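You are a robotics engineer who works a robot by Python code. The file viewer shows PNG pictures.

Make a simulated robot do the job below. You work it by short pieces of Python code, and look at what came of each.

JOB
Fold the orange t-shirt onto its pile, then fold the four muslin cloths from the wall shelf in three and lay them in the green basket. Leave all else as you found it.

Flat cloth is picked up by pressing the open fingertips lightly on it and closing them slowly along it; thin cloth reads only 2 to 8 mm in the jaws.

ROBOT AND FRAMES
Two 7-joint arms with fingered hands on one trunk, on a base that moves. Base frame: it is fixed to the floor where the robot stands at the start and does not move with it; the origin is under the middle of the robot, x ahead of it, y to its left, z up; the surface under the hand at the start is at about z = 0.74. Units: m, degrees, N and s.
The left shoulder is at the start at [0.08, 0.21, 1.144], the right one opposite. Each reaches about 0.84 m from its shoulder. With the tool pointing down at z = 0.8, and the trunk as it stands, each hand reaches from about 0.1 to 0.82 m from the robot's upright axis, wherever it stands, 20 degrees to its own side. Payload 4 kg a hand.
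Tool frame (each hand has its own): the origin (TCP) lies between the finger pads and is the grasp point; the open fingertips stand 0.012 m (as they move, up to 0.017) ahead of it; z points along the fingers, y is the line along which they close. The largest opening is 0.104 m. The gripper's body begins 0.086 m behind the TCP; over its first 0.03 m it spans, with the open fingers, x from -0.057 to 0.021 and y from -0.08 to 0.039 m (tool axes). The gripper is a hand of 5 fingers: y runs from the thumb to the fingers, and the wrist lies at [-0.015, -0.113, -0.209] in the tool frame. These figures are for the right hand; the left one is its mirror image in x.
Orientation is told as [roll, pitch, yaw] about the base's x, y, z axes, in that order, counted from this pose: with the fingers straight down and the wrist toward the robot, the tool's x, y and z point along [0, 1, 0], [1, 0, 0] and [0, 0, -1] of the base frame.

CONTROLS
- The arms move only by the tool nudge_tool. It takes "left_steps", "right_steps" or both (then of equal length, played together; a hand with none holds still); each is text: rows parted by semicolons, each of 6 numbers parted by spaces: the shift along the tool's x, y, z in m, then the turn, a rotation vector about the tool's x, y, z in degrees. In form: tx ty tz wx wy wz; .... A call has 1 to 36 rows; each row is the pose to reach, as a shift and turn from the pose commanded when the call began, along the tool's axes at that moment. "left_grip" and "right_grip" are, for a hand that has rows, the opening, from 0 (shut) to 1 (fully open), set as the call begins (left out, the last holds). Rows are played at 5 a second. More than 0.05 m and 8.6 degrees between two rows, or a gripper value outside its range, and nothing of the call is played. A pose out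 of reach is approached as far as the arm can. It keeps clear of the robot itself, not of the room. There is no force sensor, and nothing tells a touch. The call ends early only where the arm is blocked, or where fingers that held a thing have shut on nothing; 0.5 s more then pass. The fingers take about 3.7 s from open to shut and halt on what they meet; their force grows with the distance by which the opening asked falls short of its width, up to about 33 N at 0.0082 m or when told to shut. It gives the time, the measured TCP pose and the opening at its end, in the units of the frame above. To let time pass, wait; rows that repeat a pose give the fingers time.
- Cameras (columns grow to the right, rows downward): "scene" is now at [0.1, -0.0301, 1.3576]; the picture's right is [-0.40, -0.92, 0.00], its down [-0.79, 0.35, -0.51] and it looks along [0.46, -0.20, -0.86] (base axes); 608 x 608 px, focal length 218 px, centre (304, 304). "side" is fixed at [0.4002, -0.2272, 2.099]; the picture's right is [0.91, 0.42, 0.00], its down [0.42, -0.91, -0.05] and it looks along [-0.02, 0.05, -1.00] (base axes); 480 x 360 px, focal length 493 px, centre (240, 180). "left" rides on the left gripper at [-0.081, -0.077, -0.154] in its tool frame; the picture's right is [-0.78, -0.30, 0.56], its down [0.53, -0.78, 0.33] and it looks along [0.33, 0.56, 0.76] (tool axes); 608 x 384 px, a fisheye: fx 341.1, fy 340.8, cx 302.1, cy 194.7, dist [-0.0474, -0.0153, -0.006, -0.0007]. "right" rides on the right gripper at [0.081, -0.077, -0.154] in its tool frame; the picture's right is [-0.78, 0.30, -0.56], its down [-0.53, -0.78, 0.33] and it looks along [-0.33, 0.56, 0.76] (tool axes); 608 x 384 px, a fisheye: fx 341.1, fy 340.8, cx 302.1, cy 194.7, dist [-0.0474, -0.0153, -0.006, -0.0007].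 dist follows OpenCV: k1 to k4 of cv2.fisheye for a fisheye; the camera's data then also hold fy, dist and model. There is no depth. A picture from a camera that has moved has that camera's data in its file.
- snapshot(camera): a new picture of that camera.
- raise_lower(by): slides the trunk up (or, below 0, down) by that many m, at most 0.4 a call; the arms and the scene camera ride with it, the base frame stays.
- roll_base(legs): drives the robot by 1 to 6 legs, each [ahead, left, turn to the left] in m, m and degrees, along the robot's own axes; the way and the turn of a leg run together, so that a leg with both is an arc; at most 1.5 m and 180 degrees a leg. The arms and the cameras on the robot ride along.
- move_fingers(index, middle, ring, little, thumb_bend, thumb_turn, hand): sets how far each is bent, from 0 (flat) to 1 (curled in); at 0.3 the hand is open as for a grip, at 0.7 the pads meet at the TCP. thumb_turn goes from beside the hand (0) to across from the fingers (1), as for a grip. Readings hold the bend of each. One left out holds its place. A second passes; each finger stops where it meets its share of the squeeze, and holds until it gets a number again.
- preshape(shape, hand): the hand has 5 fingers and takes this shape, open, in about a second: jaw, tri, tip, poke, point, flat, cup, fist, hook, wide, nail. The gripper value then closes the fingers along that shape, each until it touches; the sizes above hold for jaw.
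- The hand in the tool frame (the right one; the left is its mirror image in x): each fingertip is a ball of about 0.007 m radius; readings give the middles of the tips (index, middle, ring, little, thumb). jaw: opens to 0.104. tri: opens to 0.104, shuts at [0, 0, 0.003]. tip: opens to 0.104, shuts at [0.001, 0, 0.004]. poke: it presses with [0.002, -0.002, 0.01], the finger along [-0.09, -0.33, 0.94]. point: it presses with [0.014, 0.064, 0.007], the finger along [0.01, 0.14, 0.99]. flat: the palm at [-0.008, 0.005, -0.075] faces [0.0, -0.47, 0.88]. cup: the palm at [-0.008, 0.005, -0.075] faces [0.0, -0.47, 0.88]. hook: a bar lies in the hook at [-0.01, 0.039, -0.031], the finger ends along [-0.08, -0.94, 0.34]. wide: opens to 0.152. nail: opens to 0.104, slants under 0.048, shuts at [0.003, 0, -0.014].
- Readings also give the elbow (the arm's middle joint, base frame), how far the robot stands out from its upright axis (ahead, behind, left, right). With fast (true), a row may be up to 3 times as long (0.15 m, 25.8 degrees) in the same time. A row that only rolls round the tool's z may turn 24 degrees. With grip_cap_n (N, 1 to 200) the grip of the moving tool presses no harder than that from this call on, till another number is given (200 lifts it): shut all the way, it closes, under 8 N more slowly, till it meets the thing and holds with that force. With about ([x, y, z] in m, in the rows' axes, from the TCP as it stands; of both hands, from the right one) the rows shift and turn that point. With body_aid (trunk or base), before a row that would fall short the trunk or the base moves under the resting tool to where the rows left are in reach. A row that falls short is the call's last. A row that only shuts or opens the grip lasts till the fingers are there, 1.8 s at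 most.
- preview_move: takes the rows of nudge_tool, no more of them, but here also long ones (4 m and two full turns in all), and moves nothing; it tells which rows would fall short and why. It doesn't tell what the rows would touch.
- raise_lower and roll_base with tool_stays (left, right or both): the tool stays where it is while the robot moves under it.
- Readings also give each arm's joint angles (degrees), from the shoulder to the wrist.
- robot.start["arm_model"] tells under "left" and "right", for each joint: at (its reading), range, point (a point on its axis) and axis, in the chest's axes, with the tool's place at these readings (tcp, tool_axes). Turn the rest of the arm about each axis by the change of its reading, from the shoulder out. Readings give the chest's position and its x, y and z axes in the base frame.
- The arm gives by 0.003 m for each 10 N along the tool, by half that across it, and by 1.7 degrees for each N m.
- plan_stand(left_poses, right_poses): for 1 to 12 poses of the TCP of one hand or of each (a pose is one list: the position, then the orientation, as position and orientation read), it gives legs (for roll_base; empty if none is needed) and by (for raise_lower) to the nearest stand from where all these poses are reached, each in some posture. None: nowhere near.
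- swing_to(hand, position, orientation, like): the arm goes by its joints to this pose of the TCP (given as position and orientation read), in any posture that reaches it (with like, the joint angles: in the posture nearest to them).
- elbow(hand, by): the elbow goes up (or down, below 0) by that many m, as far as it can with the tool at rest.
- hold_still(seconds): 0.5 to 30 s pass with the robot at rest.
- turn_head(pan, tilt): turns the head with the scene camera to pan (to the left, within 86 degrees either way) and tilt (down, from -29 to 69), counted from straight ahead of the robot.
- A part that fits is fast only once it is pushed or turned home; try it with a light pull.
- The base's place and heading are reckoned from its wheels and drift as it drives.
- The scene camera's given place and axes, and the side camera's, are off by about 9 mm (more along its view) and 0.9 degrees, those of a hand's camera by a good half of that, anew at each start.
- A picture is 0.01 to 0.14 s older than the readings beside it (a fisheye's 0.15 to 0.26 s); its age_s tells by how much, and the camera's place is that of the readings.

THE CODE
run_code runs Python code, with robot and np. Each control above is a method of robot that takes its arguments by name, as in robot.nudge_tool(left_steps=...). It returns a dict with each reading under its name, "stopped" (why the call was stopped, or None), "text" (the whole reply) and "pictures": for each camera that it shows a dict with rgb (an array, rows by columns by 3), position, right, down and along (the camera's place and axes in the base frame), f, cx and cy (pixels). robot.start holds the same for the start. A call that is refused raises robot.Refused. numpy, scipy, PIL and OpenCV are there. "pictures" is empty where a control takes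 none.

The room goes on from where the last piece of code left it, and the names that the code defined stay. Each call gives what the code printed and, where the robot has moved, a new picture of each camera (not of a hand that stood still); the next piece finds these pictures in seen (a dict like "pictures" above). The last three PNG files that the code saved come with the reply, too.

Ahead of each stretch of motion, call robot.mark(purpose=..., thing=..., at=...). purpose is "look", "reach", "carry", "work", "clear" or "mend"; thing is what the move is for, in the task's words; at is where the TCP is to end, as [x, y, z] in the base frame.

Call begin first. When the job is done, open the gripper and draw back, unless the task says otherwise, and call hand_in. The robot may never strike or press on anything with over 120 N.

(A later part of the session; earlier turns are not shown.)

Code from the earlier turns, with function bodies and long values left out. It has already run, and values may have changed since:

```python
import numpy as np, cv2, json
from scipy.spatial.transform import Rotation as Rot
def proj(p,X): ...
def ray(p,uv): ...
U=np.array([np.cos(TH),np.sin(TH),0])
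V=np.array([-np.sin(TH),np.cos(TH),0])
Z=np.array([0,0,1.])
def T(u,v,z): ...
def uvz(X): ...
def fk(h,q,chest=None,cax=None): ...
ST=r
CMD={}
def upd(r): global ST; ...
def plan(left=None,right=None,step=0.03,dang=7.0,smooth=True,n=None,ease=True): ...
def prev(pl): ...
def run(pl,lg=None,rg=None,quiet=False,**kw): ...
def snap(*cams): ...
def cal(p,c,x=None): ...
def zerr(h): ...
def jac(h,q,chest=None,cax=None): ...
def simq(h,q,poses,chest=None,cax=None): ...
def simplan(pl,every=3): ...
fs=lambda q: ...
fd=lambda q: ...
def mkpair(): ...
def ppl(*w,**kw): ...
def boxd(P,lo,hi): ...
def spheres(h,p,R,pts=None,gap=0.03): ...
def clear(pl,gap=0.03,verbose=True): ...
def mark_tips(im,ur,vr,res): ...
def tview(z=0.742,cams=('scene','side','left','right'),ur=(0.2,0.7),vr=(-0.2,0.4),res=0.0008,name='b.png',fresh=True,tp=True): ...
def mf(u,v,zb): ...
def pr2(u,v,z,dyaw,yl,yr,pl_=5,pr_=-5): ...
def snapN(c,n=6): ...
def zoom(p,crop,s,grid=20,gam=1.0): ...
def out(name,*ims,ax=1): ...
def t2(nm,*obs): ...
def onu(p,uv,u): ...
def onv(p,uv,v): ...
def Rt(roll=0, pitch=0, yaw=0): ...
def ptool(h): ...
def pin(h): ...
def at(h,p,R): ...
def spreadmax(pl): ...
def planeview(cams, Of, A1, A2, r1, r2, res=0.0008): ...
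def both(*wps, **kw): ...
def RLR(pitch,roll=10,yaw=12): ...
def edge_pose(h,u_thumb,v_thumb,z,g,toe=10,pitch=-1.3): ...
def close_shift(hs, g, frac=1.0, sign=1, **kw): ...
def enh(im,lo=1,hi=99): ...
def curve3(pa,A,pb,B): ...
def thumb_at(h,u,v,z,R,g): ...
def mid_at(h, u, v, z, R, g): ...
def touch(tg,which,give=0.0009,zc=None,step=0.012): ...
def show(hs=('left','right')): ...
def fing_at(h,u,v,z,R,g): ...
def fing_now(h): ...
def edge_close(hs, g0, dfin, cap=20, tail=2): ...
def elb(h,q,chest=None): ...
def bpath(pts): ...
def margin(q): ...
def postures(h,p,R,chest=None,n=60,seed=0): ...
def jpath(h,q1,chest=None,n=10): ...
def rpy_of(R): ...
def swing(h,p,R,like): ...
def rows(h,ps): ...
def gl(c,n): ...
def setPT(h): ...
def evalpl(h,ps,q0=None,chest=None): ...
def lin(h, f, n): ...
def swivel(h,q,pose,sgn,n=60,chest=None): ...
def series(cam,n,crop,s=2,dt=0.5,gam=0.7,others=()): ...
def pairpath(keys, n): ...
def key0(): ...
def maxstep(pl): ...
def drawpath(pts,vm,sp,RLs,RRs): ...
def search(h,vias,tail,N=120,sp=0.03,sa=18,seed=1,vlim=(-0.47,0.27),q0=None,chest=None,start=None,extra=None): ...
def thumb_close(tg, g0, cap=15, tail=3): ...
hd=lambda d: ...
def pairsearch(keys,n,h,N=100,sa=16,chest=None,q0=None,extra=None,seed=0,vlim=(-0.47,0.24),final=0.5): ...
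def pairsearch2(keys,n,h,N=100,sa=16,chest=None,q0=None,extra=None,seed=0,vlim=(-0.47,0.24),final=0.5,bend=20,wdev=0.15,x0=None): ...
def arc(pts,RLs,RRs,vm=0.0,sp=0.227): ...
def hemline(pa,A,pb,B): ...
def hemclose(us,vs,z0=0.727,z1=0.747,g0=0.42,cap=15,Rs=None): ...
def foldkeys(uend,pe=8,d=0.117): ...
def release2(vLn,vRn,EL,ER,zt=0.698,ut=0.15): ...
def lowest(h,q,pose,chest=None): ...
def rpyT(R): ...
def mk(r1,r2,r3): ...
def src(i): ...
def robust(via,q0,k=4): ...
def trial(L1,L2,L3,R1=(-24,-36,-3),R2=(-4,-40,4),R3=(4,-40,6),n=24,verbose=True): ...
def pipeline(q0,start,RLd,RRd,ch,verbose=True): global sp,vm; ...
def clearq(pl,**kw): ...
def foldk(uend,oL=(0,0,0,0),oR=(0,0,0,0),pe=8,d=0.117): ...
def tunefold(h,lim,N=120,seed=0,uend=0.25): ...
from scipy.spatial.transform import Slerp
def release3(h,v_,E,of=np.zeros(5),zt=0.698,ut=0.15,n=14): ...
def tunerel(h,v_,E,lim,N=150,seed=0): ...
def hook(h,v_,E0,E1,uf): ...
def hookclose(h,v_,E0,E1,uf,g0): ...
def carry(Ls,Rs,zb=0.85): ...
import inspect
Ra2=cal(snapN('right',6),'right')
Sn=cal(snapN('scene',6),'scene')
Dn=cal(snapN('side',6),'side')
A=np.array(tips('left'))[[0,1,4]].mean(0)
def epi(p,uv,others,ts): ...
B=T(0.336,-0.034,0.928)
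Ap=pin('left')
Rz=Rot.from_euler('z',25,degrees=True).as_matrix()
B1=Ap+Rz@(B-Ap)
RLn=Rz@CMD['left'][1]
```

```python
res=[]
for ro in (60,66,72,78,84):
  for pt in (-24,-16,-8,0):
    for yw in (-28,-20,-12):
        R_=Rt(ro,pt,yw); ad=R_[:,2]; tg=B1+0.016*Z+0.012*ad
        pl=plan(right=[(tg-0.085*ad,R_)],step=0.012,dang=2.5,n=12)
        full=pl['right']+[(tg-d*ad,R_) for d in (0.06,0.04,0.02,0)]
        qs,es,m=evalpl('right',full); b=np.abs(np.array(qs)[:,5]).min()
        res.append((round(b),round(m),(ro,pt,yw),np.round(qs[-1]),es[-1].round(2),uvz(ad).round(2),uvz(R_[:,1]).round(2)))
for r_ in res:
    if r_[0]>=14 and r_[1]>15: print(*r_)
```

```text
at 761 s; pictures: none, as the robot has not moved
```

```python
res.sort(key=lambda r:-min(r[0],r[1]))
for r_ in res[:12]: print(*r_)
res=[]
for ro in (45,55,65,75,85):
  for pt in (-24,-12,0,12,24):
    for yw in (-40,-28,-16,-4,8):
        R_=Rt(ro,pt,yw); ad=R_[:,2]; tg=B1+0.016*Z+0.012*ad
        pl=plan(right=[(tg-0.085*ad,R_)],step=0.012,dang=2.5,n=10)
        full=pl['right']+[(tg-d*ad,R_) for d in (0.06,0.04,0.02,0)]
        qs,es,m=evalpl('right',full); b=np.abs(np.array(qs)[:,5]).min()
        res.append((round(b),round(m),(ro,pt,yw),np.round(qs[-1]),es[-1].round(2),uvz(ad).round(2),uvz(R_[:,1]).round(2)))
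res.sort(key=lambda r:-min(r[0],r[1]))
print()
for r_ in res[:25]: print(*r_)
```

```text
15 13 (60, -24, -28) [  94.  -36.  -75.   55.  118.  -30. -113.] [-0.12 -0.16  1.14] [ 0.59  0.67 -0.46] [ 0.81 -0.43  0.41]
16 13 (66, -16, -28) [ 94. -31. -83.  56. 119. -26. -97.] [-0.12 -0.19  1.12] [ 0.53  0.75 -0.39] [ 0.85 -0.45  0.28]
13 30 (72, 0, -12) [  1.  13. -35.  57. 134. -13. -50.] [-0.06 -0.36  1.08] [ 0.2   0.93 -0.31] [ 0.98 -0.21  0.  ]
17 12 (72, -8, -28) [ 95. -26. -91.  55. 123. -23. -85.] [-0.12 -0.21  1.11] [ 0.48  0.82 -0.31] [ 0.87 -0.46  0.14]
17 11 (60, -24, -20) [  96.  -24.  -95.   56.  125.  -24. -103.] [-0.12 -0.22  1.11] [ 0.49  0.74 -0.46] [ 0.86 -0.31  0.41]
11 58 (60, 0, -20) [ -2.  12. -37.  66. -26. -11. 107.] [-0.06 -0.35  1.08] [ 0.3   0.81 -0.5 ] [ 0.94 -0.34  0.  ]
20 11 (78, 0, -12) [ -0.  14. -33.  52. 153. -20. -65.] [-0.05 -0.35  1.09] [ 0.2   0.96 -0.21] [ 0.98 -0.21  0.  ]
10 57 (60, 0, -12) [  6.  14. -42.  65.  34. -10.  46.] [-0.05 -0.36  1.09] [ 0.18  0.85 -0.5 ] [ 0.98 -0.21  0.  ]
23 10 (66, -24, -28) [  97.  -32.  -82.   51.  123.  -35. -110.] [-0.11 -0.18  1.13] [ 0.57  0.73 -0.37] [ 0.81 -0.43  0.41]
10 22 (66, -8, -12) [ -3.  12. -30.  58. 142. -10. -69.] [-0.06 -0.35  1.08] [ 0.25  0.88 -0.4 ] [ 0.97 -0.21  0.14]
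24 9 (72, -16, -28) [ 98. -27. -89.  51. 127. -32. -98.] [-0.11 -0.2   1.11] [ 0.52  0.8  -0.3 ] [ 0.85 -0.45  0.28]
17 9 (78, 0, -28) [  98.  -22. -100.   54.  130.  -21.  -75.] [-0.11 -0.23  1.1 ] [ 0.46  0.86 -0.21] [ 0.88 -0.47  0.  ]

52 50 (45, 24, 8) [  2.  37. -43.  52.  55. -52.  34.] [ 0.06 -0.36  1.13] [-0.38  0.66 -0.65] [ 0.9   0.13 -0.41]
49 54 (45, 24, -4) [  3.  31. -43.  61.  41. -49.  52.] [ 0.03 -0.37  1.12] [-0.24  0.73 -0.65] [ 0.91 -0.06 -0.41]
48 50 (55, 24, 8) [  4.  33. -41.  52.  64. -48.  28.] [ 0.04 -0.37  1.12] [-0.35  0.78 -0.52] [ 0.9   0.13 -0.41]
47 55 (45, 24, -28) [  1.  25. -47.  69.  10. -47.  96.] [ 0.   -0.36  1.1 ] [ 0.08  0.76 -0.65] [ 0.81 -0.43 -0.41]
47 56 (45, 24, -16) [  3.  27. -44.  66.  26. -47.  73.] [ 0.01 -0.36  1.11] [-0.08  0.76 -0.65] [ 0.88 -0.25 -0.41]
44 52 (45, 24, -40) [  0.  26. -52.  70.  -2. -52. 120.] [ 0.01 -0.36  1.1 ] [ 0.23  0.73 -0.65] [ 0.7  -0.59 -0.41]
44 48 (65, 24, 8) [  5.  30. -39.  50.  76. -44.  20.] [ 0.03 -0.37  1.11] [-0.3   0.87 -0.39] [ 0.9   0.13 -0.41]
43 57 (45, 12, 8) [  5.  30. -44.  59.  50. -43.  28.] [ 0.03 -0.37  1.11] [-0.24  0.68 -0.69] [ 0.97  0.14 -0.21]
42 53 (45, 12, -28) [  2.  22. -51.  71.  -8. -44. 105.] [-0.01 -0.36  1.1 ] [ 0.2   0.69 -0.69] [ 0.86 -0.46 -0.21]
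42 44 (75, 24, 8) [  5.  28. -36.  46.  90. -42.  10.] [ 0.01 -0.37  1.11] [-0.24  0.94 -0.24] [ 0.9   0.13 -0.41]
41 57 (55, 24, -4) [  6.  27. -42.  61.  49. -41.  47.] [ 0.01 -0.37  1.11] [-0.18  0.83 -0.52] [ 0.91 -0.06 -0.41]
39 41 (45, 12, -40) [  0.  27. -62.  70. -17. -54. 131.] [ 0.02 -0.36  1.11] [ 0.34  0.64 -0.69] [ 0.75 -0.63 -0.21]
39 57 (45, 12, -16) [  3.  22. -46.  70.  10. -39.  78.] [-0.01 -0.36  1.1 ] [ 0.05  0.72 -0.69] [ 0.94 -0.27 -0.21]
39 57 (45, 12, -4) [  5.  25. -44.  66.  31. -39.  51.] [ 0.   -0.37  1.1 ] [-0.1   0.72 -0.69] [ 0.98 -0.07 -0.21]
39 54 (55, 12, 8) [  7.  28. -42.  56.  66. -39.  17.] [ 0.01 -0.37  1.11] [-0.23  0.79 -0.56] [ 0.97  0.14 -0.21]
40 39 (75, 0, 8) [  2.  25. -31.  41. 118. -40. -37.] [-0.   -0.36  1.1 ] [-0.13  0.96 -0.26] [0.99 0.14 0.  ]
39 43 (75, 12, 8) [  4.  26. -34.  45. 103. -39. -12.] [ 0.   -0.36  1.1 ] [-0.19  0.95 -0.25] [ 0.97  0.14 -0.21]
42 39 (85, 24, 8) [  3.  26. -33.  41. 107. -42.  -2.] [ 0.01 -0.36  1.1 ] [-0.17  0.98 -0.08] [ 0.9   0.13 -0.41]
38 38 (55, 24, -40) [  6.  22. -60.  71. -12. -43. 134.] [-0.01 -0.37  1.1 ] [ 0.35  0.78 -0.52] [ 0.7  -0.59 -0.41]
37 49 (65, 12, 8) [  7.  26. -39.  51.  84. -37.   3.] [ 0.01 -0.37  1.1 ] [-0.21  0.89 -0.41] [ 0.97  0.14 -0.21]
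36 57 (55, 24, -28) [  5.  20. -48.  70.   6. -36. 102.] [-0.02 -0.37  1.09] [ 0.18  0.83 -0.52] [ 0.81 -0.43 -0.41]
36 57 (55, 24, -16) [  6.  22. -44.  67.  29. -36.  72.] [-0.01 -0.37  1.1 ] [ 0.    0.85 -0.52] [ 0.88 -0.25 -0.41]
35 51 (45, 0, -28) [  5.  22. -62.  70. -27. -43. 121.] [-0.01 -0.37  1.1 ] [ 0.33  0.62 -0.71] [ 0.88 -0.47  0.  ]
34 45 (65, -12, 8) [  3.  22. -33.  47. 118. -34. -51.] [-0.02 -0.36  1.1 ] [-0.04  0.91 -0.41] [0.97 0.14 0.21]
34 57 (65, 24, -4) [  8.  23. -42.  59.  62. -34.  39.] [-0.01 -0.37  1.1 ] [-0.11  0.92 -0.39] [ 0.91 -0.06 -0.41]
at 761 s; pictures: none, as the robot has not moved
```

```python
Rz=Rot.from_euler('z',42,degrees=True).as_matrix()
B1=Ap+Rz@(B-Ap); RLn=Rz@CMD['left'][1]; print(uvz(B1),rpyT(RLn))
RB=Rt(74,6,-8); ad=RB[:,2]; tg=B1+0.016*Z+0.012*ad
pl=plan(left=[at('left',Ap,RLn)],right=[(tg-0.09*ad,RB)],step=0.012,dang=3)
full={'right':pl['right']+[(tg-d*ad,RB) for d in (0.06,0.04,0.02,0)],'left':pl['left']+[pl['left'][-1]]*4}
qg={}
for h in full:
    qs,es,m=evalpl(h,full[h]); qg[h]=qs[-1]; print(h,len(qs),round(m),np.round(qs[-1]),es[-1].round(2),np.abs(np.array(qs)[:,5]).min().round())
print(clearq(full,gap=0.04),uvz(pl['right'][-1][0]))
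def dirz(a,e=0): 
    a=np.radians(a); e=np.radians(e); return np.cos(e)*(np.cos(a)*V-np.sin(a)*U)+np.sin(e)*Z
chL=np.array(ST['chest position']); chL[2]=1.197
spW=0.288
kg=(0,(Ap+tg)/2,Ap-tg,np.linalg.norm(Ap-tg),RLn,RB); print(kg[3])
def ph1(L1,L2,R1,R2):
    return [kg,(0.5,T(0.35,-0.02,1.15),dirz(10,45),0.292,Rt(*L1),Rt(*R1)),(1,T(0.33,0.01,1.245),dirz(30),spW,Rt(*L2),Rt(*R2))]
def ph2(Ls,Rs):
    P_=[(0,T(0.33,0.01,1.062),30),(0.55,T(0.336,0.085,1.05),68),(1,T(0.34,0.112,1.025),90)]
    return [(t,p,dirz(a),spW,Rt(*l),Rt(*r)) for (t,p,a),l,r in zip(P_,Ls,Rs)]
LAY=[(0.112,1.025),(0.095,0.985),(0.06,0.945),(0.0,0.888),(-0.07,0.828),(-0.115,0.792),(-0.14,0.772)]
def ph3(Ls,Rs):
    P_=np.array(LAY); s=np.r_[0,np.cumsum(np.linalg.norm(np.diff(P_,axis=0),axis=1))]; s/=s[-1]
    sl=Slerp([0,0.5,1],Rot.from_matrix([Rt(*x) for x in Ls])); sr=Slerp([0,0.5,1],Rot.from_matrix([Rt(*x) for x in Rs]))
    return [(t,T(0.34,v,z),dirz(90),spW,sl(t).as_matrix(),sr(t).as_matrix()) for t,(v,z) in zip(s,P_)]
def chain(L,R,n=(16,12,14),verbose=True,hs=('left','right')):
    p1=pairpath(ph1(L[0],L[1],R[0],R[1]),n[0]); p2=pairpath(ph2(L[1:4],R[1:4]),n[1]); p3=pairpath(ph3(L[3:6],R[3:6]),n[2]); o={}
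    for h in hs:
        q=qg[h]; o[h]=[]
        for p_,ch in ((p1,None),(p2,chL),(p3,chL)):
            qs,es,m=evalpl(h,p_[h],q,ch); q=qs[-1]
            err=max(np.linalg.norm(fk(h,qq,chest=ch)[0]-pp[0]) for qq,pp in zip(qs,p_[h]))
            o[h].append((qs,es,m,err,p_[h]))
            if verbose: print(h,round(m),np.round(q),es[-1].round(2),'ev',es[:,1].min().round(2),es[:,1].max().round(2),'mb',np.abs(np.array(qs)[:,5]).min().round(),'q4min',np.array(qs)[:,3].min().round(),'err %.3f'%err)
    return o
L=[(35,-15,-12),(0,-25,15),(0,-20,40),(0,-12,58),(0,-5,60),(0,5,60)]
R=[(38,-15,10),(0,-42,30),(0,-45,45),(0,-48,55),(0,-38,58),(0,-22,60)]
_=chain(L,R)
```

```text
[ 0.349 -0.059  0.928] [ 70.  -8. -46.]
right 21 50 [  6.  17. -38.  55. 114. -19. -24.] [-0.04 -0.36  1.09] 19.0
left 21 29 [-42.  22.  14. 111. -40. -59. -47.] [-0.04  0.01  1.1 ] 55.0
(0.119, '{}') [ 0.34  -0.134  0.965]
0.30582503717918785
left 10 [-37.  34.  48. 137. -19. -94. -19.] [ 0.01 -0.03  1.12] ev -0.04 0.01 mb 62.0 q4min 112.0 err 0.000
left 10 [ -60.   38.   34.  119.  -73. -105.   25.] [-0.04 -0.05  0.95] ev -0.05 -0.02 mb 91.0 q4min 119.0 err 0.000
left 8 [-81.  32.  40.  72. -52. -98.  89.] [-0.11 -0.06  0.94] ev -0.06 -0.02 mb 98.0 q4min 72.0 err 0.000
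right 45 [ 21.  42. -53. 102.  15. -48.  21.] [ 0.06 -0.43  1.15] ev -0.43 -0.37 mb 20.0 q4min 58.0 err 0.000
right 40 [  9.  69. -78.  56.  65.  -3.   2.] [ 0.21 -0.34  1.09] ev -0.41 -0.34 mb 3.0 q4min 56.0 err 0.000
right -2 [  19.   77. -149.   40.   54.   35.   55.] [ 0.22 -0.38  1.15] ev -0.39 -0.35 mb 0.0 q4min 40.0 err 0.000
at 761 s; pictures: none, as the robot has not moved
```

```python
LAY=[(0.13,1.025),(0.115,0.985),(0.082,0.945),(0.024,0.888),(-0.046,0.828),(-0.09,0.792),(-0.115,0.772)]
def ph2(Ls,Rs):
    P_=[(0,T(0.33,0.03,1.062),30),(0.55,T(0.336,0.10,1.05),68),(1,T(0.34,0.13,1.025),90)]
    return [(t,p,dirz(a),spW,Rt(*l),Rt(*r)) for (t,p,a),l,r in zip(P_,Ls,Rs)]
def ph1(L1,L2,R1,R2):
    return [kg,(0.5,T(0.35,-0.015,1.15),dirz(10,45),0.292,Rt(*L1),Rt(*R1)),(1,T(0.33,0.03,1.245),dirz(30),spW,Rt(*L2),Rt(*R2))]
DIRS=[dirz(10,45),dirz(30),dirz(68),dirz(90),dirz(90),dirz(90)]
def envclear(h,ps,qs,ch):
    best=9
    for (p,R_),q in list(zip(ps,qs))[::2]+[(ps[-1],qs[-1])]:
        S,nm=spheres(h,p,R_,fk(h,q,chest=ch)[2],0.0); Q=uvz(S[:,:3]); r=S[:,3]
        d=np.min([boxd(Q,(0.514,-1,1.146),(1,1,1.163)),boxd(Q,(0.198,-1,0.7),(1,1,0.74)),boxd(Q,(0.495,-0.39,0.7),(0.67,-0.17,0.83)),boxd(Q,(0.213,-0.561,0.74),(0.443,-0.219,0.796))],0)-r
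        best=min(best,d.min())
    return best
def opt(h,X0,other,N=160,seed=0):
    rs=np.random.RandomState(seed); cur=np.array(X0,float); cb=-1e9
    for i in range(N):
        sc=10 if i<N*0.4 else 6 if i<N*0.75 else 3
        X=cur+np.round(rs.randn(6,3)*sc*(rs.rand(6,1)<0.5))*(i>0)
        X[:,1]=np.clip(X[:,1],-60,15); X[-1,1]=np.clip(X[-1,1],-38,15)
        o=chain(*((X,other) if h=='left' else (other,X)),n=(7,6,8),verbose=False,hs=(h,))[h]
        m=min(x[2] for x in o); err=max(x[3] for x in o); Q=np.vstack([x[0] for x in o]); es=np.vstack([x[1] for x in o])
        dev=np.array([np.degrees(np.arccos(Rt(*x)[:,0]@d)) for x,d in zip(X,DIRS)])
        ec=min(envclear(h,x[4],x[0],ch) for x,ch in zip(o,(None,chL,chL)))
        sing=np.abs(Q[:,5]).min() if (np.sign(Q[:,5])==np.sign(Q[0,5])).all() else 0
        c=min(m,24)-2000*max(0,err-0.001)-0.8*max(0,18-sing)-0.12*dev.sum()-0.5*np.maximum(dev-35,0).sum()-500*max(0,0.03-ec)-500*max(0,-0.46-es[:,1].min())-0.03*np.abs(np.diff(X,2,axis=0)).sum()-0.5*max(0,30-Q[:,3].min())
        if c>cb: cb=c; cur=X; info=(round(m),round(sing),dev.round(),round(ec,3))
    print(h,round(cb,1),cur.astype(int).tolist(),info); return cur
import time; t0=time.time()
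L=opt('left',[(35,-25,-12),(0,-40,15),(0,-40,40),(0,-35,55),(0,-25,55),(0,-15,55)],R)
R=opt('right',[(38,-15,10),(0,-30,30),(0,-30,55),(0,-32,62),(0,-22,62),(0,-5,62)],L)
print(time.time()-t0); _=chain(L,R)
```

```text
left -8.8 [[44, -12, 8], [0, -37, 30], [12, -58, 49], [11, -41, 63], [0, -33, 59], [1, -28, 55]] (9, 67, array([ 7.,  0., 11., 21., 31., 35.]), np.float64(0.054))
code348:23: RuntimeWarning: invalid value encountered in arccos
  dev=np.array([np.degrees(np.arccos(Rt(*x)[:,0]@d)) for x,d in zip(X,DIRS)])
right 0.0 [[39, -11, 8], [1, -30, 29], [8, -39, 43], [22, -40, 47], [3, -19, 62], [-14, 5, 82]] (32, 19, array([ 9.,  1., 21., 33., 27., 15.]), np.float64(0.017))
33.85101079940796
left 9 [-44.  13.  40. 138. -37. -75.  12.] [-0.08  0.03  1.08] ev -0.06 0.03 mb 62.0 q4min 100.0 err 0.000
left 15 [ -64.   23.   26.  107.  -96. -100.   46.] [-0.09  0.    0.91] ev 0.0 0.08 mb 72.0 q4min 107.0 err 0.000
left 9 [ -80.   29.   21.   55.  -72. -103.  104.] [-0.11 -0.04  0.93] ev -0.04 0.04 mb 101.0 q4min 55.0 err 0.000
right 50 [ 16.  56. -55.  96.  24. -62.  28.] [ 0.12 -0.43  1.2 ] ev -0.44 -0.37 mb 20.0 q4min 58.0 err 0.000
right 38 [ -2.  66. -47.  40. 100. -29. -42.] [ 0.19 -0.29  1.06] ev -0.41 -0.29 mb 24.0 q4min 40.0 err 0.000
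right 32 [ 13.  61. -70.  34.  82. -49. -69.] [ 0.18 -0.36  1.05] ev -0.36 -0.29 mb 30.0 q4min 34.0 err 0.000
at 761 s; pictures: none, as the robot has not moved
```

```python
def sph(h,o):
    return [spheres(h,p,R_,fk(h,q,chest=ch)[2],0.0) for x,ch in zip(o,(None,chL,chL)) for (p,R_),q in zip(x[4],x[0])]
def selfc(Sa,Sb):
    best=(9,)
    for i,((a,na),(b,nb)) in enumerate(zip(Sa,Sb)):
        d=np.linalg.norm(a[:,None,:3]-b[None,:,:3],axis=-1)-a[:,None,3]-b[None,:,3]; k=np.unravel_index(d.argmin(),d.shape)
        if d.min()<best[0]: best=(round(float(d.min()),3),na[k[0]],nb[k[1]],i)
    return best
def opt(h,X0,other,N=160,seed=0):
    rs=np.random.RandomState(seed); cur=np.array(X0,float); cb=-1e9; oh='right' if h=='left' else 'left'
    So=sph(oh,chain(*((X0,other) if h=='left' else (other,X0)),n=(7,6,8),verbose=False,hs=(oh,))[oh])
    for i in range(N):
        sc=10 if i<N*0.4 else 6 if i<N*0.75 else 3
        X=cur+np.round(rs.randn(6,3)*sc*(rs.rand(6,1)<0.5))*(i>0)
        X[:,1]=np.clip(X[:,1],-60,15); X[-1,1]=np.clip(X[-1,1],-38,12)
        o=chain(*((X,other) if h=='left' else (other,X)),n=(7,6,8),verbose=False,hs=(h,))[h]
        m=min(x[2] for x in o); err=max(x[3] for x in o); Q=np.vstack([x[0] for x in o]); es=np.vstack([x[1] for x in o])
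        dev=np.array([np.degrees(np.arccos(np.clip(Rt(*x)[:,0]@d,-1,1))) for x,d in zip(X,DIRS)])
        ec=min(envclear(h,x[4],x[0],ch) for x,ch in zip(o,(None,chL,chL))); sc_=selfc(sph(h,o),So)
        sing=np.abs(Q[:,5]).min() if (np.sign(Q[:,5])==np.sign(Q[0,5])).all() else 0
        c=min(m,24)-2000*max(0,err-0.001)-0.8*max(0,18-sing)-0.1*dev.sum()-0.5*np.maximum(dev-38,0).sum()-700*max(0,0.03-ec)-500*max(0,0.045-sc_[0])-500*max(0,-0.46-es[:,1].min())-0.03*np.abs(np.diff(X,2,axis=0)).sum()-0.5*max(0,30-Q[:,3].min())
        if c>cb: cb=c; cur=X; info=(round(m),round(sing),dev.round(),round(ec,3),sc_)
    print(h,round(cb,1),cur.astype(int).tolist(),info); return cur
R=opt('right',R,L,N=100,seed=3)
L2=opt('left',[(40,-8,0),(0,-10,20),(0,-5,45),(0,0,58),(0,5,58),(0,8,58)],R,seed=1)
_=chain(L2,R)
```

```text
right 1.8 [[43, -22, -4], [-1, -27, 32], [8, -39, 42], [22, -51, 54], [1, -21, 68], [-16, 6, 78]] (28, 16, array([ 7.,  2., 22., 23., 22., 19.]), np.float64(0.021), (0.059, 'cam', 'cam', 5))
left -2.7 [[29, -4, -9], [-11, -22, 25], [-10, -19, 55], [-4, -6, 79], [-5, 4, 75], [-3, 8, 75]] (11, 70, array([21., 14., 19., 12., 15., 15.]), np.float64(0.07), (0.054, 'cam', 'cam', 20))
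left 11 [-36.  44.  58. 136. -19. -97. -21.] [ 0.04 -0.06  1.16] ev -0.06 0.0 mb 63.0 q4min 109.0 err 0.000
left 13 [ -63.   50.   47.  112.  -86. -102.   37.] [-0.02 -0.1   1.  ] ev -0.1 -0.04 mb 88.0 q4min 112.0 err 0.000
left 12 [-89.  38.  61.  75. -62. -95.  95.] [-0.13 -0.09  0.95] ev -0.1 -0.07 mb 95.0 q4min 75.0 err 0.000
right 48 [ 10.  54. -45.  94.  25. -67.  18.] [ 0.12 -0.4   1.19] ev -0.4 -0.37 mb 17.0 q4min 58.0 err 0.000
right 28 [ -7.  63. -28.  30. 115. -41. -77.] [ 0.18 -0.26  1.04] ev -0.38 -0.26 mb 26.0 q4min 30.0 err 0.000
right 28 [ 14.  60. -69.  38.  72. -48. -60.] [ 0.18 -0.36  1.04] ev -0.36 -0.26 mb 41.0 q4min 30.0 err 0.000
at 761 s; pictures: none, as the robot has not moved
```

```python
def fullprev(L,R,dz=0.183):
    p1=pairpath(ph1(L[0],L[1],R[0],R[1]),9); p2=pairpath(ph2(L[1:4],R[1:4]),9); p3=pairpath(ph3(L[3:6],R[3:6]),12)
    P_={h:full[h][3::4][:5]+[full[h][-1]]+p1[h]+[(p+dz*Z,R_) for p,R_ in p2[h]+p3[h]] for h in full}
    r=robot.preview_move(**{h+'_steps':rows(h,ps) for h,ps in P_.items()}); print(r['text'][:900]); return r
r=fullprev(L2,R); print([k for k in r])
r=fullprev(L,R)
o=chain(L2,R,verbose=False)
qe=o['left'][2][0][-1]; pe_=o['left'][2][4][-1]
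for sg in (1,-1):
    for q in swivel('left',qe,pe_,sg,24,chL)[::3]: print(sg,np.round(q),elb('left',q,chL).round(2),round(margin(q)))
```

```text
right hand would fall short: row 24, 25, 26, 27 (row 24: joint 4 at its end (1 is at the shoulder); short by 0.006 m and 2.0 degrees; another posture of the arm reaches the last pose; with body_aid the robot looks for a place from which the rows are in reach)
left fingertips at the last pose, as now bent (base frame): [[0.184, -0.139, 0.949], [0.168, -0.147, 0.956], [0.154, -0.134, 0.953], [0.142, -0.124, 0.965], [0.179, -0.148, 0.954]]
right fingertips at the last pose, as now bent (base frame): [[0.465, -0.162, 0.948], [0.48, -0.167, 0.953], [0.495, -0.171, 0.961], [0.507, -0.173, 0.977], [0.448, -0.22, 0.957]]
['stopped', 'text', 'right hand would fall short', 'left fingertips at the last pose, as now bent (base frame)', 'right fingertips at the last pose, as now bent (base frame)', 'pictures']
right hand would fall short: row 24, 25, 26, 27 (row 24: joint 4 at its end (1 is at the shoulder); short by 0.006 m and 2.0 degrees; another posture of the arm reaches the last pose; with body_aid the robot looks for a place from which the rows are in reach)
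left fingertips at the last pose, as now bent (base frame): [[0.187, -0.142, 0.956], [0.168, -0.145, 0.954], [0.159, -0.128, 0.956], [0.146, -0.121, 0.968], [0.179, -0.148, 0.953]]
right fingertips at the last pose, as now bent (base frame): [[0.465, -0.162, 0.948], [0.48, -0.167, 0.953], [0.495, -0.171, 0.961], [0.507, -0.173, 0.977], [0.448, -0.22, 0.957]]
1 [-90.  40.  65.  75. -65. -93.  94.] [-0.13 -0.1   0.96] 17
1 [-94.  46.  77.  75. -74. -86.  92.] [-0.14 -0.13  0.99] 13
1 [-95.  54.  87.  75. -83. -79.  90.] [-0.14 -0.15  1.02] 12
1 [-95.  62.  97.  75. -94. -71.  90.] [-0.14 -0.18  1.06] 12
1 [ -93.   69.  107.   75. -104.  -64.   91.] [-0.13 -0.2   1.1 ] 14
1 [ -90.   76.  116.   75. -116.  -56.   94.] [-0.11 -0.2   1.13] 17
1 [ -86.   82.  124.   75. -128.  -51.   99.] [-0.09 -0.21  1.17] 21
1 [ -82.   87.  132.   75. -140.  -46.  105.] [-0.07 -0.2   1.2 ] 15
-1 [-87.  36.  57.  75. -59. -97.  96.] [-0.12 -0.08  0.95] 18
-1 [ -80.   32.   44.   75.  -51. -101.   99.] [-0.11 -0.05  0.93] 14
-1 [ -72.   29.   31.   75.  -44. -105.  103.] [-0.09 -0.03  0.93] 10
-1 [ -64.   27.   17.   75.  -37. -108.  106.] [-0.08 -0.01  0.92] 7
-1 [ -55.   26.    4.   75.  -30. -110.  110.] [-0.06  0.01  0.92] 5
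-1 [ -46.   26.  -10.   75.  -24. -112.  114.] [-0.05  0.02  0.92] 3
-1 [ -37.   28.  -23.   75.  -17. -113.  118.] [-0.03  0.04  0.92] 2
-1 [ -29.   30.  -36.   75.   -9. -114.  123.] [-0.01  0.05  0.93] 1
at 761 s; pictures: scene, side
```

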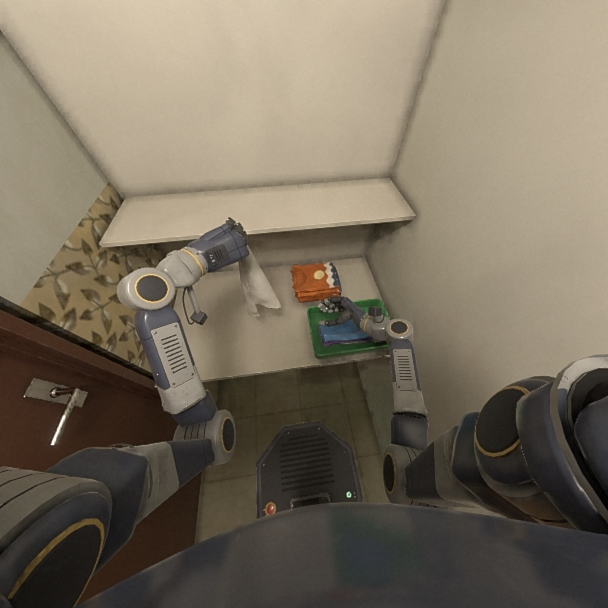

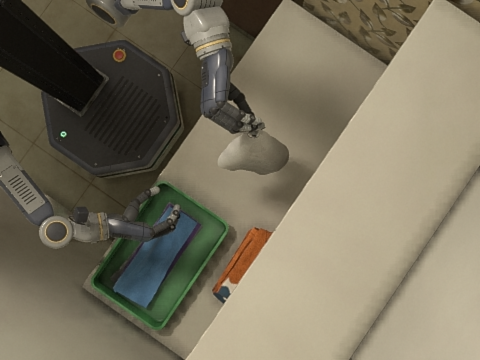

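```python
spW=0.278; uM=0.195+spW/2
LAY=[(0.12,1.025),(0.107,0.985),(0.076,0.945),(0.02,0.888),(-0.05,0.828),(-0.095,0.792),(-0.12,0.772)]
def ph2(Ls,Rs):
    P_=[(0,T(0.33,0.03,1.062),30),(0.55,T(uM-0.002,0.095,1.05),68),(1,T(uM,LAY[0][0],LAY[0][1]),90)]
    return [(t,p,dirz(a),spW,Rt(*l),Rt(*r)) for (t,p,a),l,r in zip(P_,Ls,Rs)]
def ph3(Ls,Rs):
    P_=np.array(LAY); s=np.r_[0,np.cumsum(np.linalg.norm(np.diff(P_,axis=0),axis=1))]; s/=s[-1]
    sl=Slerp([0,0.5,1],Rot.from_matrix([Rt(*x) for x in Ls])); sr=Slerp([0,0.5,1],Rot.from_matrix([Rt(*x) for x in Rs]))
    return [(t,T(uM,v,z),dirz(90),spW,sl(t).as_matrix(),sr(t).as_matrix()) for t,(v,z) in zip(s,P_)]
s_=inspect.getsource(opt).replace('0.5*max(0,30-Q[:,3].min())','1.5*max(0,44-Q[:,3].min())'); exec(s_)
R=opt('right',R,L2,N=170,seed=4)
_=chain(L2,R); r=fullprev(L2,R)
```

```text
right 4.0 [[37, -25, 3], [6, -20, 23], [17, -44, 37], [27, -49, 43], [-1, -27, 64], [-17, 8, 69]] (41, 18, array([15.,  7., 22., 31., 26., 25.]), np.float64(0.029), (0.045, 'cam', 'cam', 18))
left 11 [-37.  43.  57. 136. -20. -96. -20.] [ 0.04 -0.06  1.15] ev -0.06 0.0 mb 63.0 q4min 109.0 err 0.000
left 11 [ -64.   50.   46.  111.  -87. -104.   38.] [-0.03 -0.1   0.99] ev -0.1 -0.05 mb 88.0 q4min 111.0 err 0.000
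left 11 [-88.  38.  60.  74. -61. -95.  96.] [-0.13 -0.09  0.95] ev -0.1 -0.07 mb 95.0 q4min 74.0 err 0.000
right 40 [  5.  57. -42.  91.  25. -75.  27.] [ 0.13 -0.38  1.21] ev -0.4 -0.37 mb 18.0 q4min 58.0 err 0.000
right 39 [ -2.  56. -37.  47. 107. -28. -59.] [ 0.16 -0.29  1.02] ev -0.37 -0.29 mb 20.0 q4min 47.0 err 0.000
right 44 [ 16.  59. -75.  46.  61. -46. -39.] [ 0.18 -0.37  1.04] ev -0.38 -0.29 mb 28.0 q4min 46.0 err 0.000
every row is in reach
left fingertips at the last pose, as now bent (base frame): [[0.182, -0.144, 0.949], [0.167, -0.152, 0.956], [0.153, -0.139, 0.953], [0.14, -0.129, 0.965], [0.177, -0.152, 0.953]]
right fingertips at the last pose, as now bent (base frame): [[0.459, -0.166, 0.947], [0.473, -0.174, 0.952], [0.487, -0.18, 0.96], [0.498, -0.183, 0.976], [0.433, -0.221, 0.958]]
at 761 s; pictures: scene, side
```

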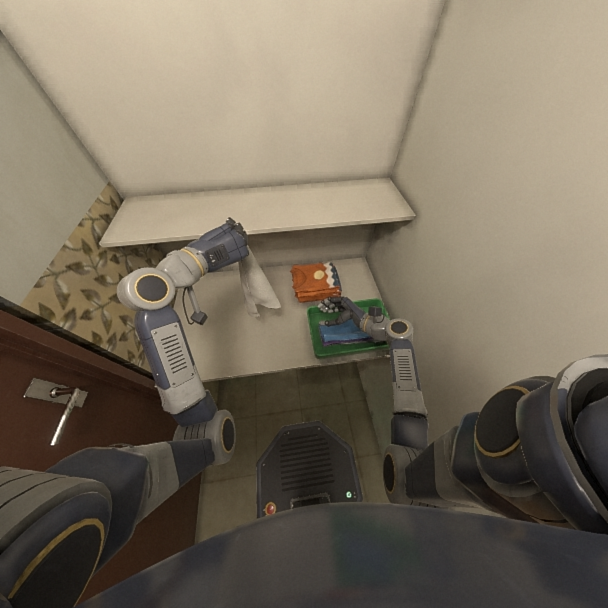

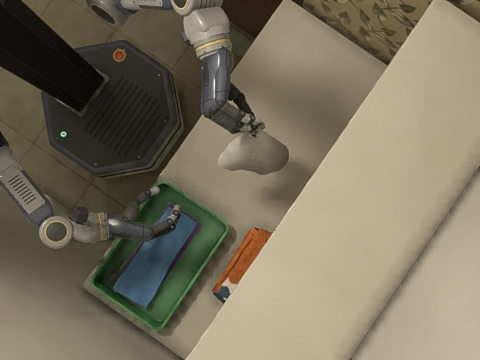

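```python
LW,RW=L2.copy(),R.copy()
tg=B1+0.02*Z+0.012*ad
pl=plan(left=[at('left',Ap,RLn)],right=[(tg-0.115*ad,RB)],step=0.012,dang=3)
if prev(pl):
    robot.mark(purpose='reach',thing='white muslin cloth',at=[round(float(x),3) for x in tg])
    run(pl,rg=0.36); upd(robot.hold_still(seconds=2))
    Rb,Sb,Db=[cal(snapN(c_,4),c_) for c_ in ('right','scene','side')]
    print(proj(Rb,B1),proj(Sb,B1))
    out('a.png',zoom(Rb,(100,110,380,384),3.4,gam=1.0),zoom(Sb,(225,250,315,340),8,gam=1.1,grid=10))
    out('b.png',zoom(Db,(180,100,300,210),8,gam=1.1,grid=10))
```

```text
preview 17 rows: every row is in reach
t 765.0 stopped None chest z 1.3802
left pos [ 0.366 -0.096  1.241] err mm [ 2.8  0.1 -2.1] rpy [70.0, -7.9, -55.7] gap 0.0 elbow uvz [-0.039  0.011  1.095] q [-40.9, 22.1, 12.7, 110.6, -40.1, -59.0, -46.5]
right pos [ 0.308 -0.213  0.976] err mm [ 1.8 -1.2 -0.7] rpy [74.2, 6.2, -17.6] gap 0.0382 elbow uvz [-0.094 -0.366  1.081] q [29.7, 8.2, -34.9, 69.9, 85.2, -40.4, -6.4]
[242.832 286.675] [265.278 314.122]
at 769 s; pictures: scene, right, left, side, a.png, b.png
```

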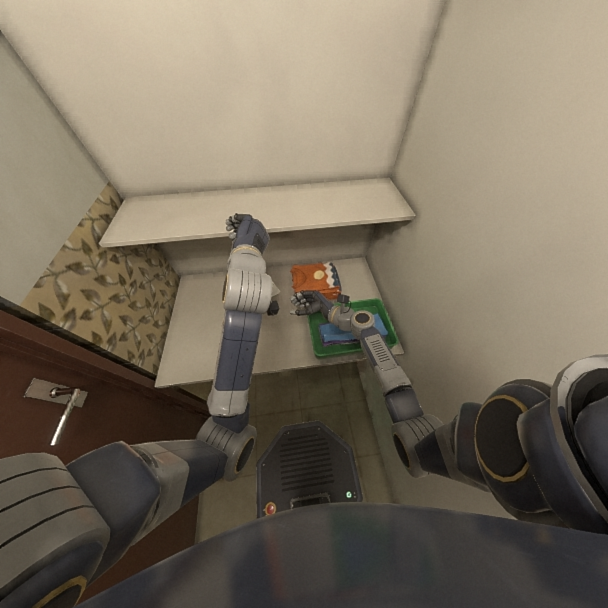

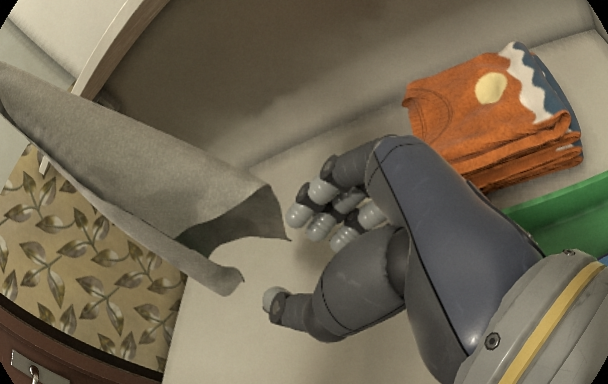

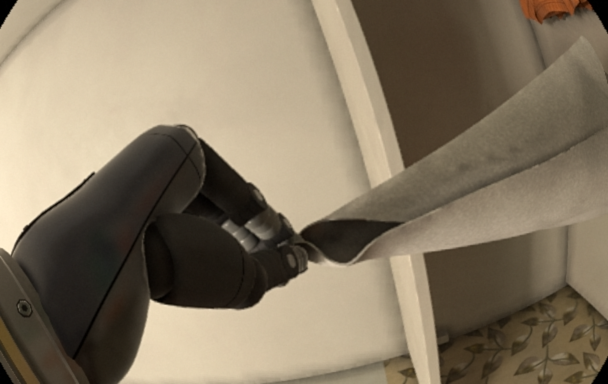

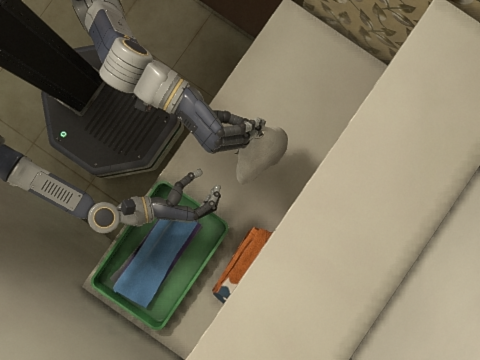

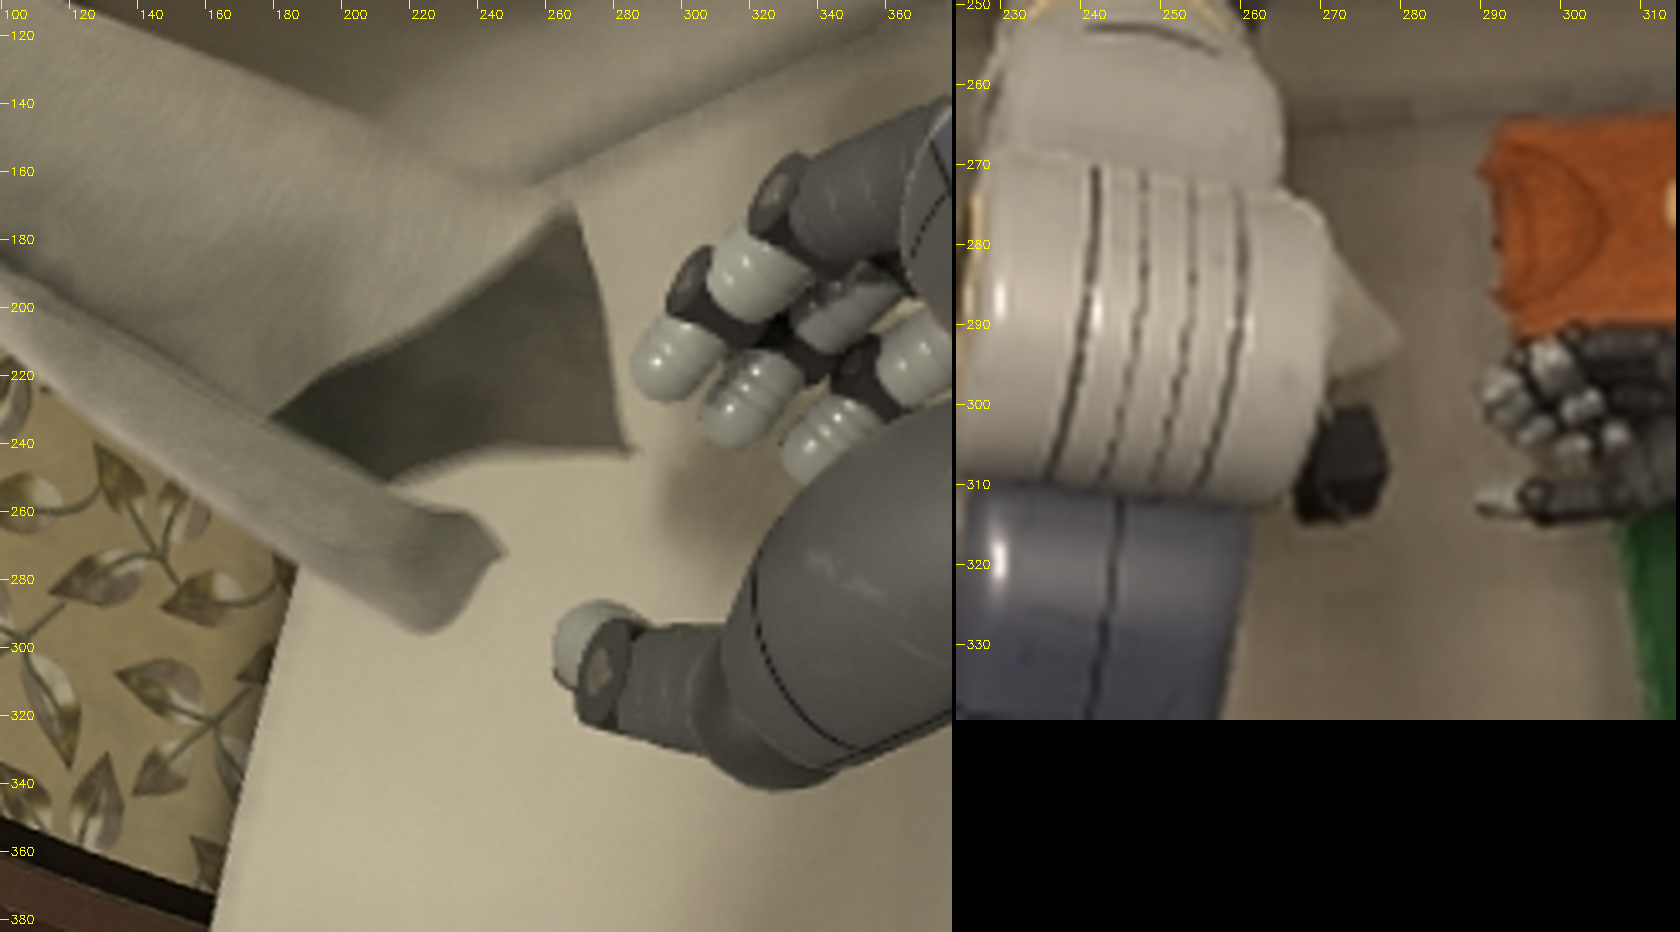

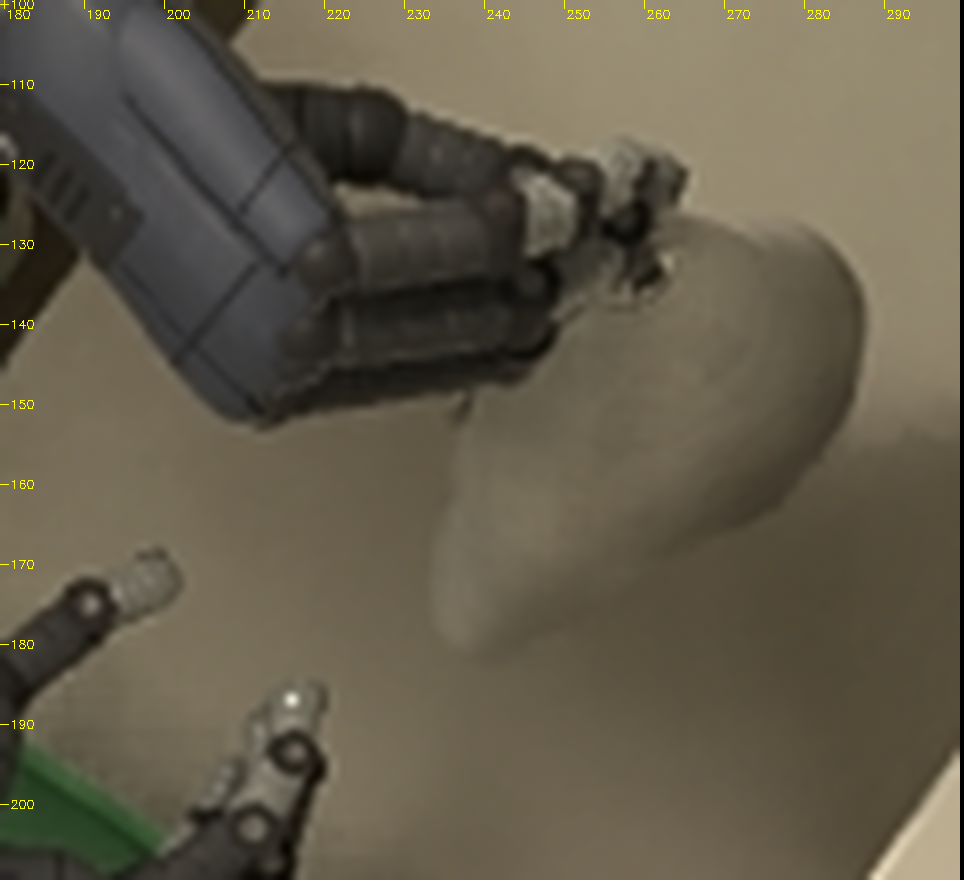

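```python
Rb,Db=[cal(snapN(c_,6),c_) for c_ in ('right','side')]
out('a.png',zoom(Rb,(170,220,290,320),9,gam=1.2,grid=10),zoom(Db,(222,138,252,168),26,gam=1.2,grid=5))
A=Ap
print(uvz(Rb['position']))
for nm,uv in (('B',(248,272)),('hem bend',(236,260)),('hem',(222,258)),('hem2',(180,232)),('bottom',(228,295)),('bulge',(266,171)),('C',(286,243))):
    print(nm); epi(Rb,uv,[Db],(0.27,0.285,0.30,0.315,0.33) if nm!='C' else (0.33,0.36,0.39,0.42))
```

```text
[ 0.256 -0.28   1.102]
B
   0.27 [ 0.352 -0.083  0.945] 0.306 [[230.1, 158.3]]
   0.285 [ 0.357 -0.072  0.936] 0.312 [[234.6, 156.1]]
   0.3 [ 0.363 -0.061  0.927] 0.319 [[239.0, 153.9]]
   0.315 [ 0.368 -0.05   0.919] 0.327 [[243.4, 151.8]]
   0.33 [ 0.373 -0.039  0.91 ] 0.335 [[247.7, 149.7]]
hem bend
   0.27 [ 0.359 -0.078  0.955] 0.294 [[233.5, 157.8]]
   0.285 [ 0.364 -0.067  0.947] 0.3 [[238.2, 155.6]]
   0.3 [ 0.37  -0.056  0.939] 0.307 [[242.8, 153.3]]
   0.315 [ 0.376 -0.045  0.931] 0.315 [[247.4, 151.1]]
   0.33 [ 0.382 -0.034  0.923] 0.322 [[251.9, 149.0]]
hem
   0.27 [ 0.358 -0.072  0.964] 0.284 [[234.6, 154.8]]
   0.285 [ 0.363 -0.06   0.957] 0.29 [[239.4, 152.4]]
   0.3 [ 0.369 -0.048  0.949] 0.297 [[244.2, 150.0]]
   0.315 [ 0.375 -0.037  0.941] 0.304 [[248.9, 147.6]]
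   0.33 [ 0.38  -0.025  0.933] 0.312 [[253.5, 145.3]]
hem2
   0.27 [ 0.367 -0.057  0.999] 0.248 [[241.5, 149.9]]
   0.285 [ 0.373 -0.044  0.993] 0.252 [[246.8, 147.2]]
   0.3 [ 0.379 -0.032  0.987] 0.258 [[252.0, 144.5]]
   0.315 [ 0.385 -0.019  0.982] 0.264 [[257.2, 141.8]]
   0.33 [ 0.391 -0.007  0.976] 0.271 [[262.3, 139.1]]
bottom
   0.27 [ 0.332 -0.071  0.95 ] 0.301 [[225.8, 148.9]]
   0.285 [ 0.336 -0.059  0.942] 0.307 [[230.1, 146.2]]
   0.3 [ 0.34  -0.047  0.933] 0.314 [[234.4, 143.6]]
   0.315 [ 0.344 -0.036  0.925] 0.322 [[238.6, 141.0]]
   0.33 [ 0.348 -0.024  0.916] 0.33 [[242.7, 138.4]]
bulge
   0.27 [ 0.423 -0.112  0.972] 0.289 [[248.1, 184.9]]
   0.285 [ 0.432 -0.103  0.965] 0.295 [[253.7, 183.9]]
   0.3 [ 0.441 -0.094  0.957] 0.302 [[259.1, 182.9]]
   0.315 [ 0.45  -0.084  0.95 ] 0.309 [[264.5, 181.9]]
   0.33 [ 0.46  -0.075  0.943] 0.317 [[269.8, 181.0]]
C
   0.33 [ 0.405 -0.07   0.896] 0.353 [[251.3, 167.9]]
   0.36 [ 0.419 -0.051  0.877] 0.371 [[259.9, 165.1]]
   0.39 [ 0.432 -0.032  0.858] 0.391 [[268.2, 162.4]]
   0.42 [ 0.446 -0.013  0.84 ] 0.412 [[276.3, 159.9]]
at 773 s; pictures: a.png
```

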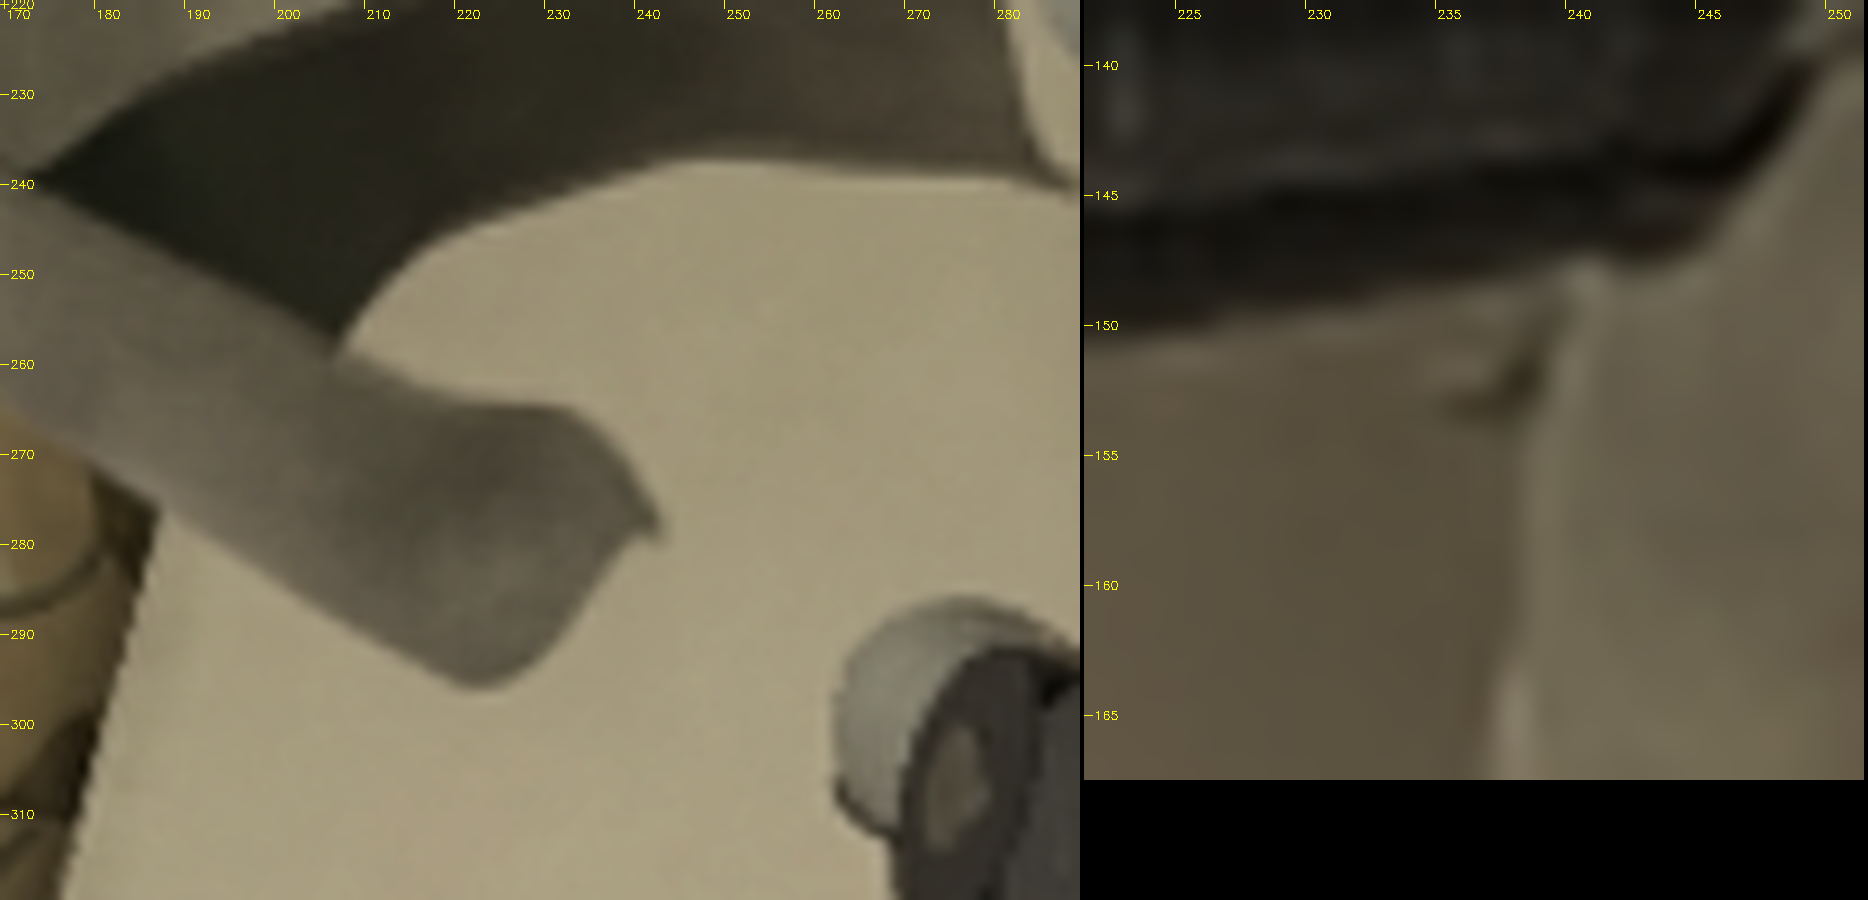

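```python
Rb=cal(snap('right')[0],'right')
B2=t2('B',(Rb,(243,279)),(Db,(236,153)))
RB2=Rt(80,4,0); ad=RB2[:,2]; print(uvz(ad),uvz(RB2[:,1]))
tg=T(0.355,-0.047,0.951)
pl=plan(right=[(tg-0.06*ad,RB2)],step=0.014,dang=3)
qs,es,m=evalpl('right',pl['right']+[(tg,RB2)]); print(np.round(qs[-1]),m,np.abs(np.array(qs)[:,5]).min())
if prev(pl):
    run(pl); show(('right',))
    Rc,Dc=[cal(snapN(c_,2),c_) for c_ in ('right','side')]
    print(proj(Rc,B2))
    out('a.png',zoom(Rb,(170,160,370,340),4.5,gam=1.0,grid=10),zoom(Rc,(170,160,370,340),4.5,gam=1.0,grid=10))
    out('b.png',zoom(Dc,(200,130,270,200),12,gam=1.1,grid=10))
```

```text
B [ 0.355 -0.063  0.932] [1.1 1.1]
[-0.012  0.985 -0.173] [ 0.998 -0.    -0.07 ]
[  3.  22. -31.  44. 124. -34. -35.] 40.06501629499958 34.29083023623017
preview 5 rows: every row is in reach
t 775.8 stopped None chest z 1.3803
right pos [ 0.335 -0.165  0.961] err mm [ 2.3 -0.8 -0.6] rpy [79.9, 4.3, -9.7] gap 0.0382 elbow uvz [-0.033 -0.376  1.092] q [14.8, 19.4, -32.7, 50.0, 111.7, -41.5, -25.8]
right gap 0.0382 zerr -0.0006 [[0.3843, -0.101, 0.9641], [0.3822, -0.1046, 0.9473], [0.3817, -0.1115, 0.9311], [0.383, -0.1268, 0.9192], [0.3312, -0.1031, 0.9624]]
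[279.924 280.708]
at 776 s; pictures: scene, right, side, a.png, b.png
```

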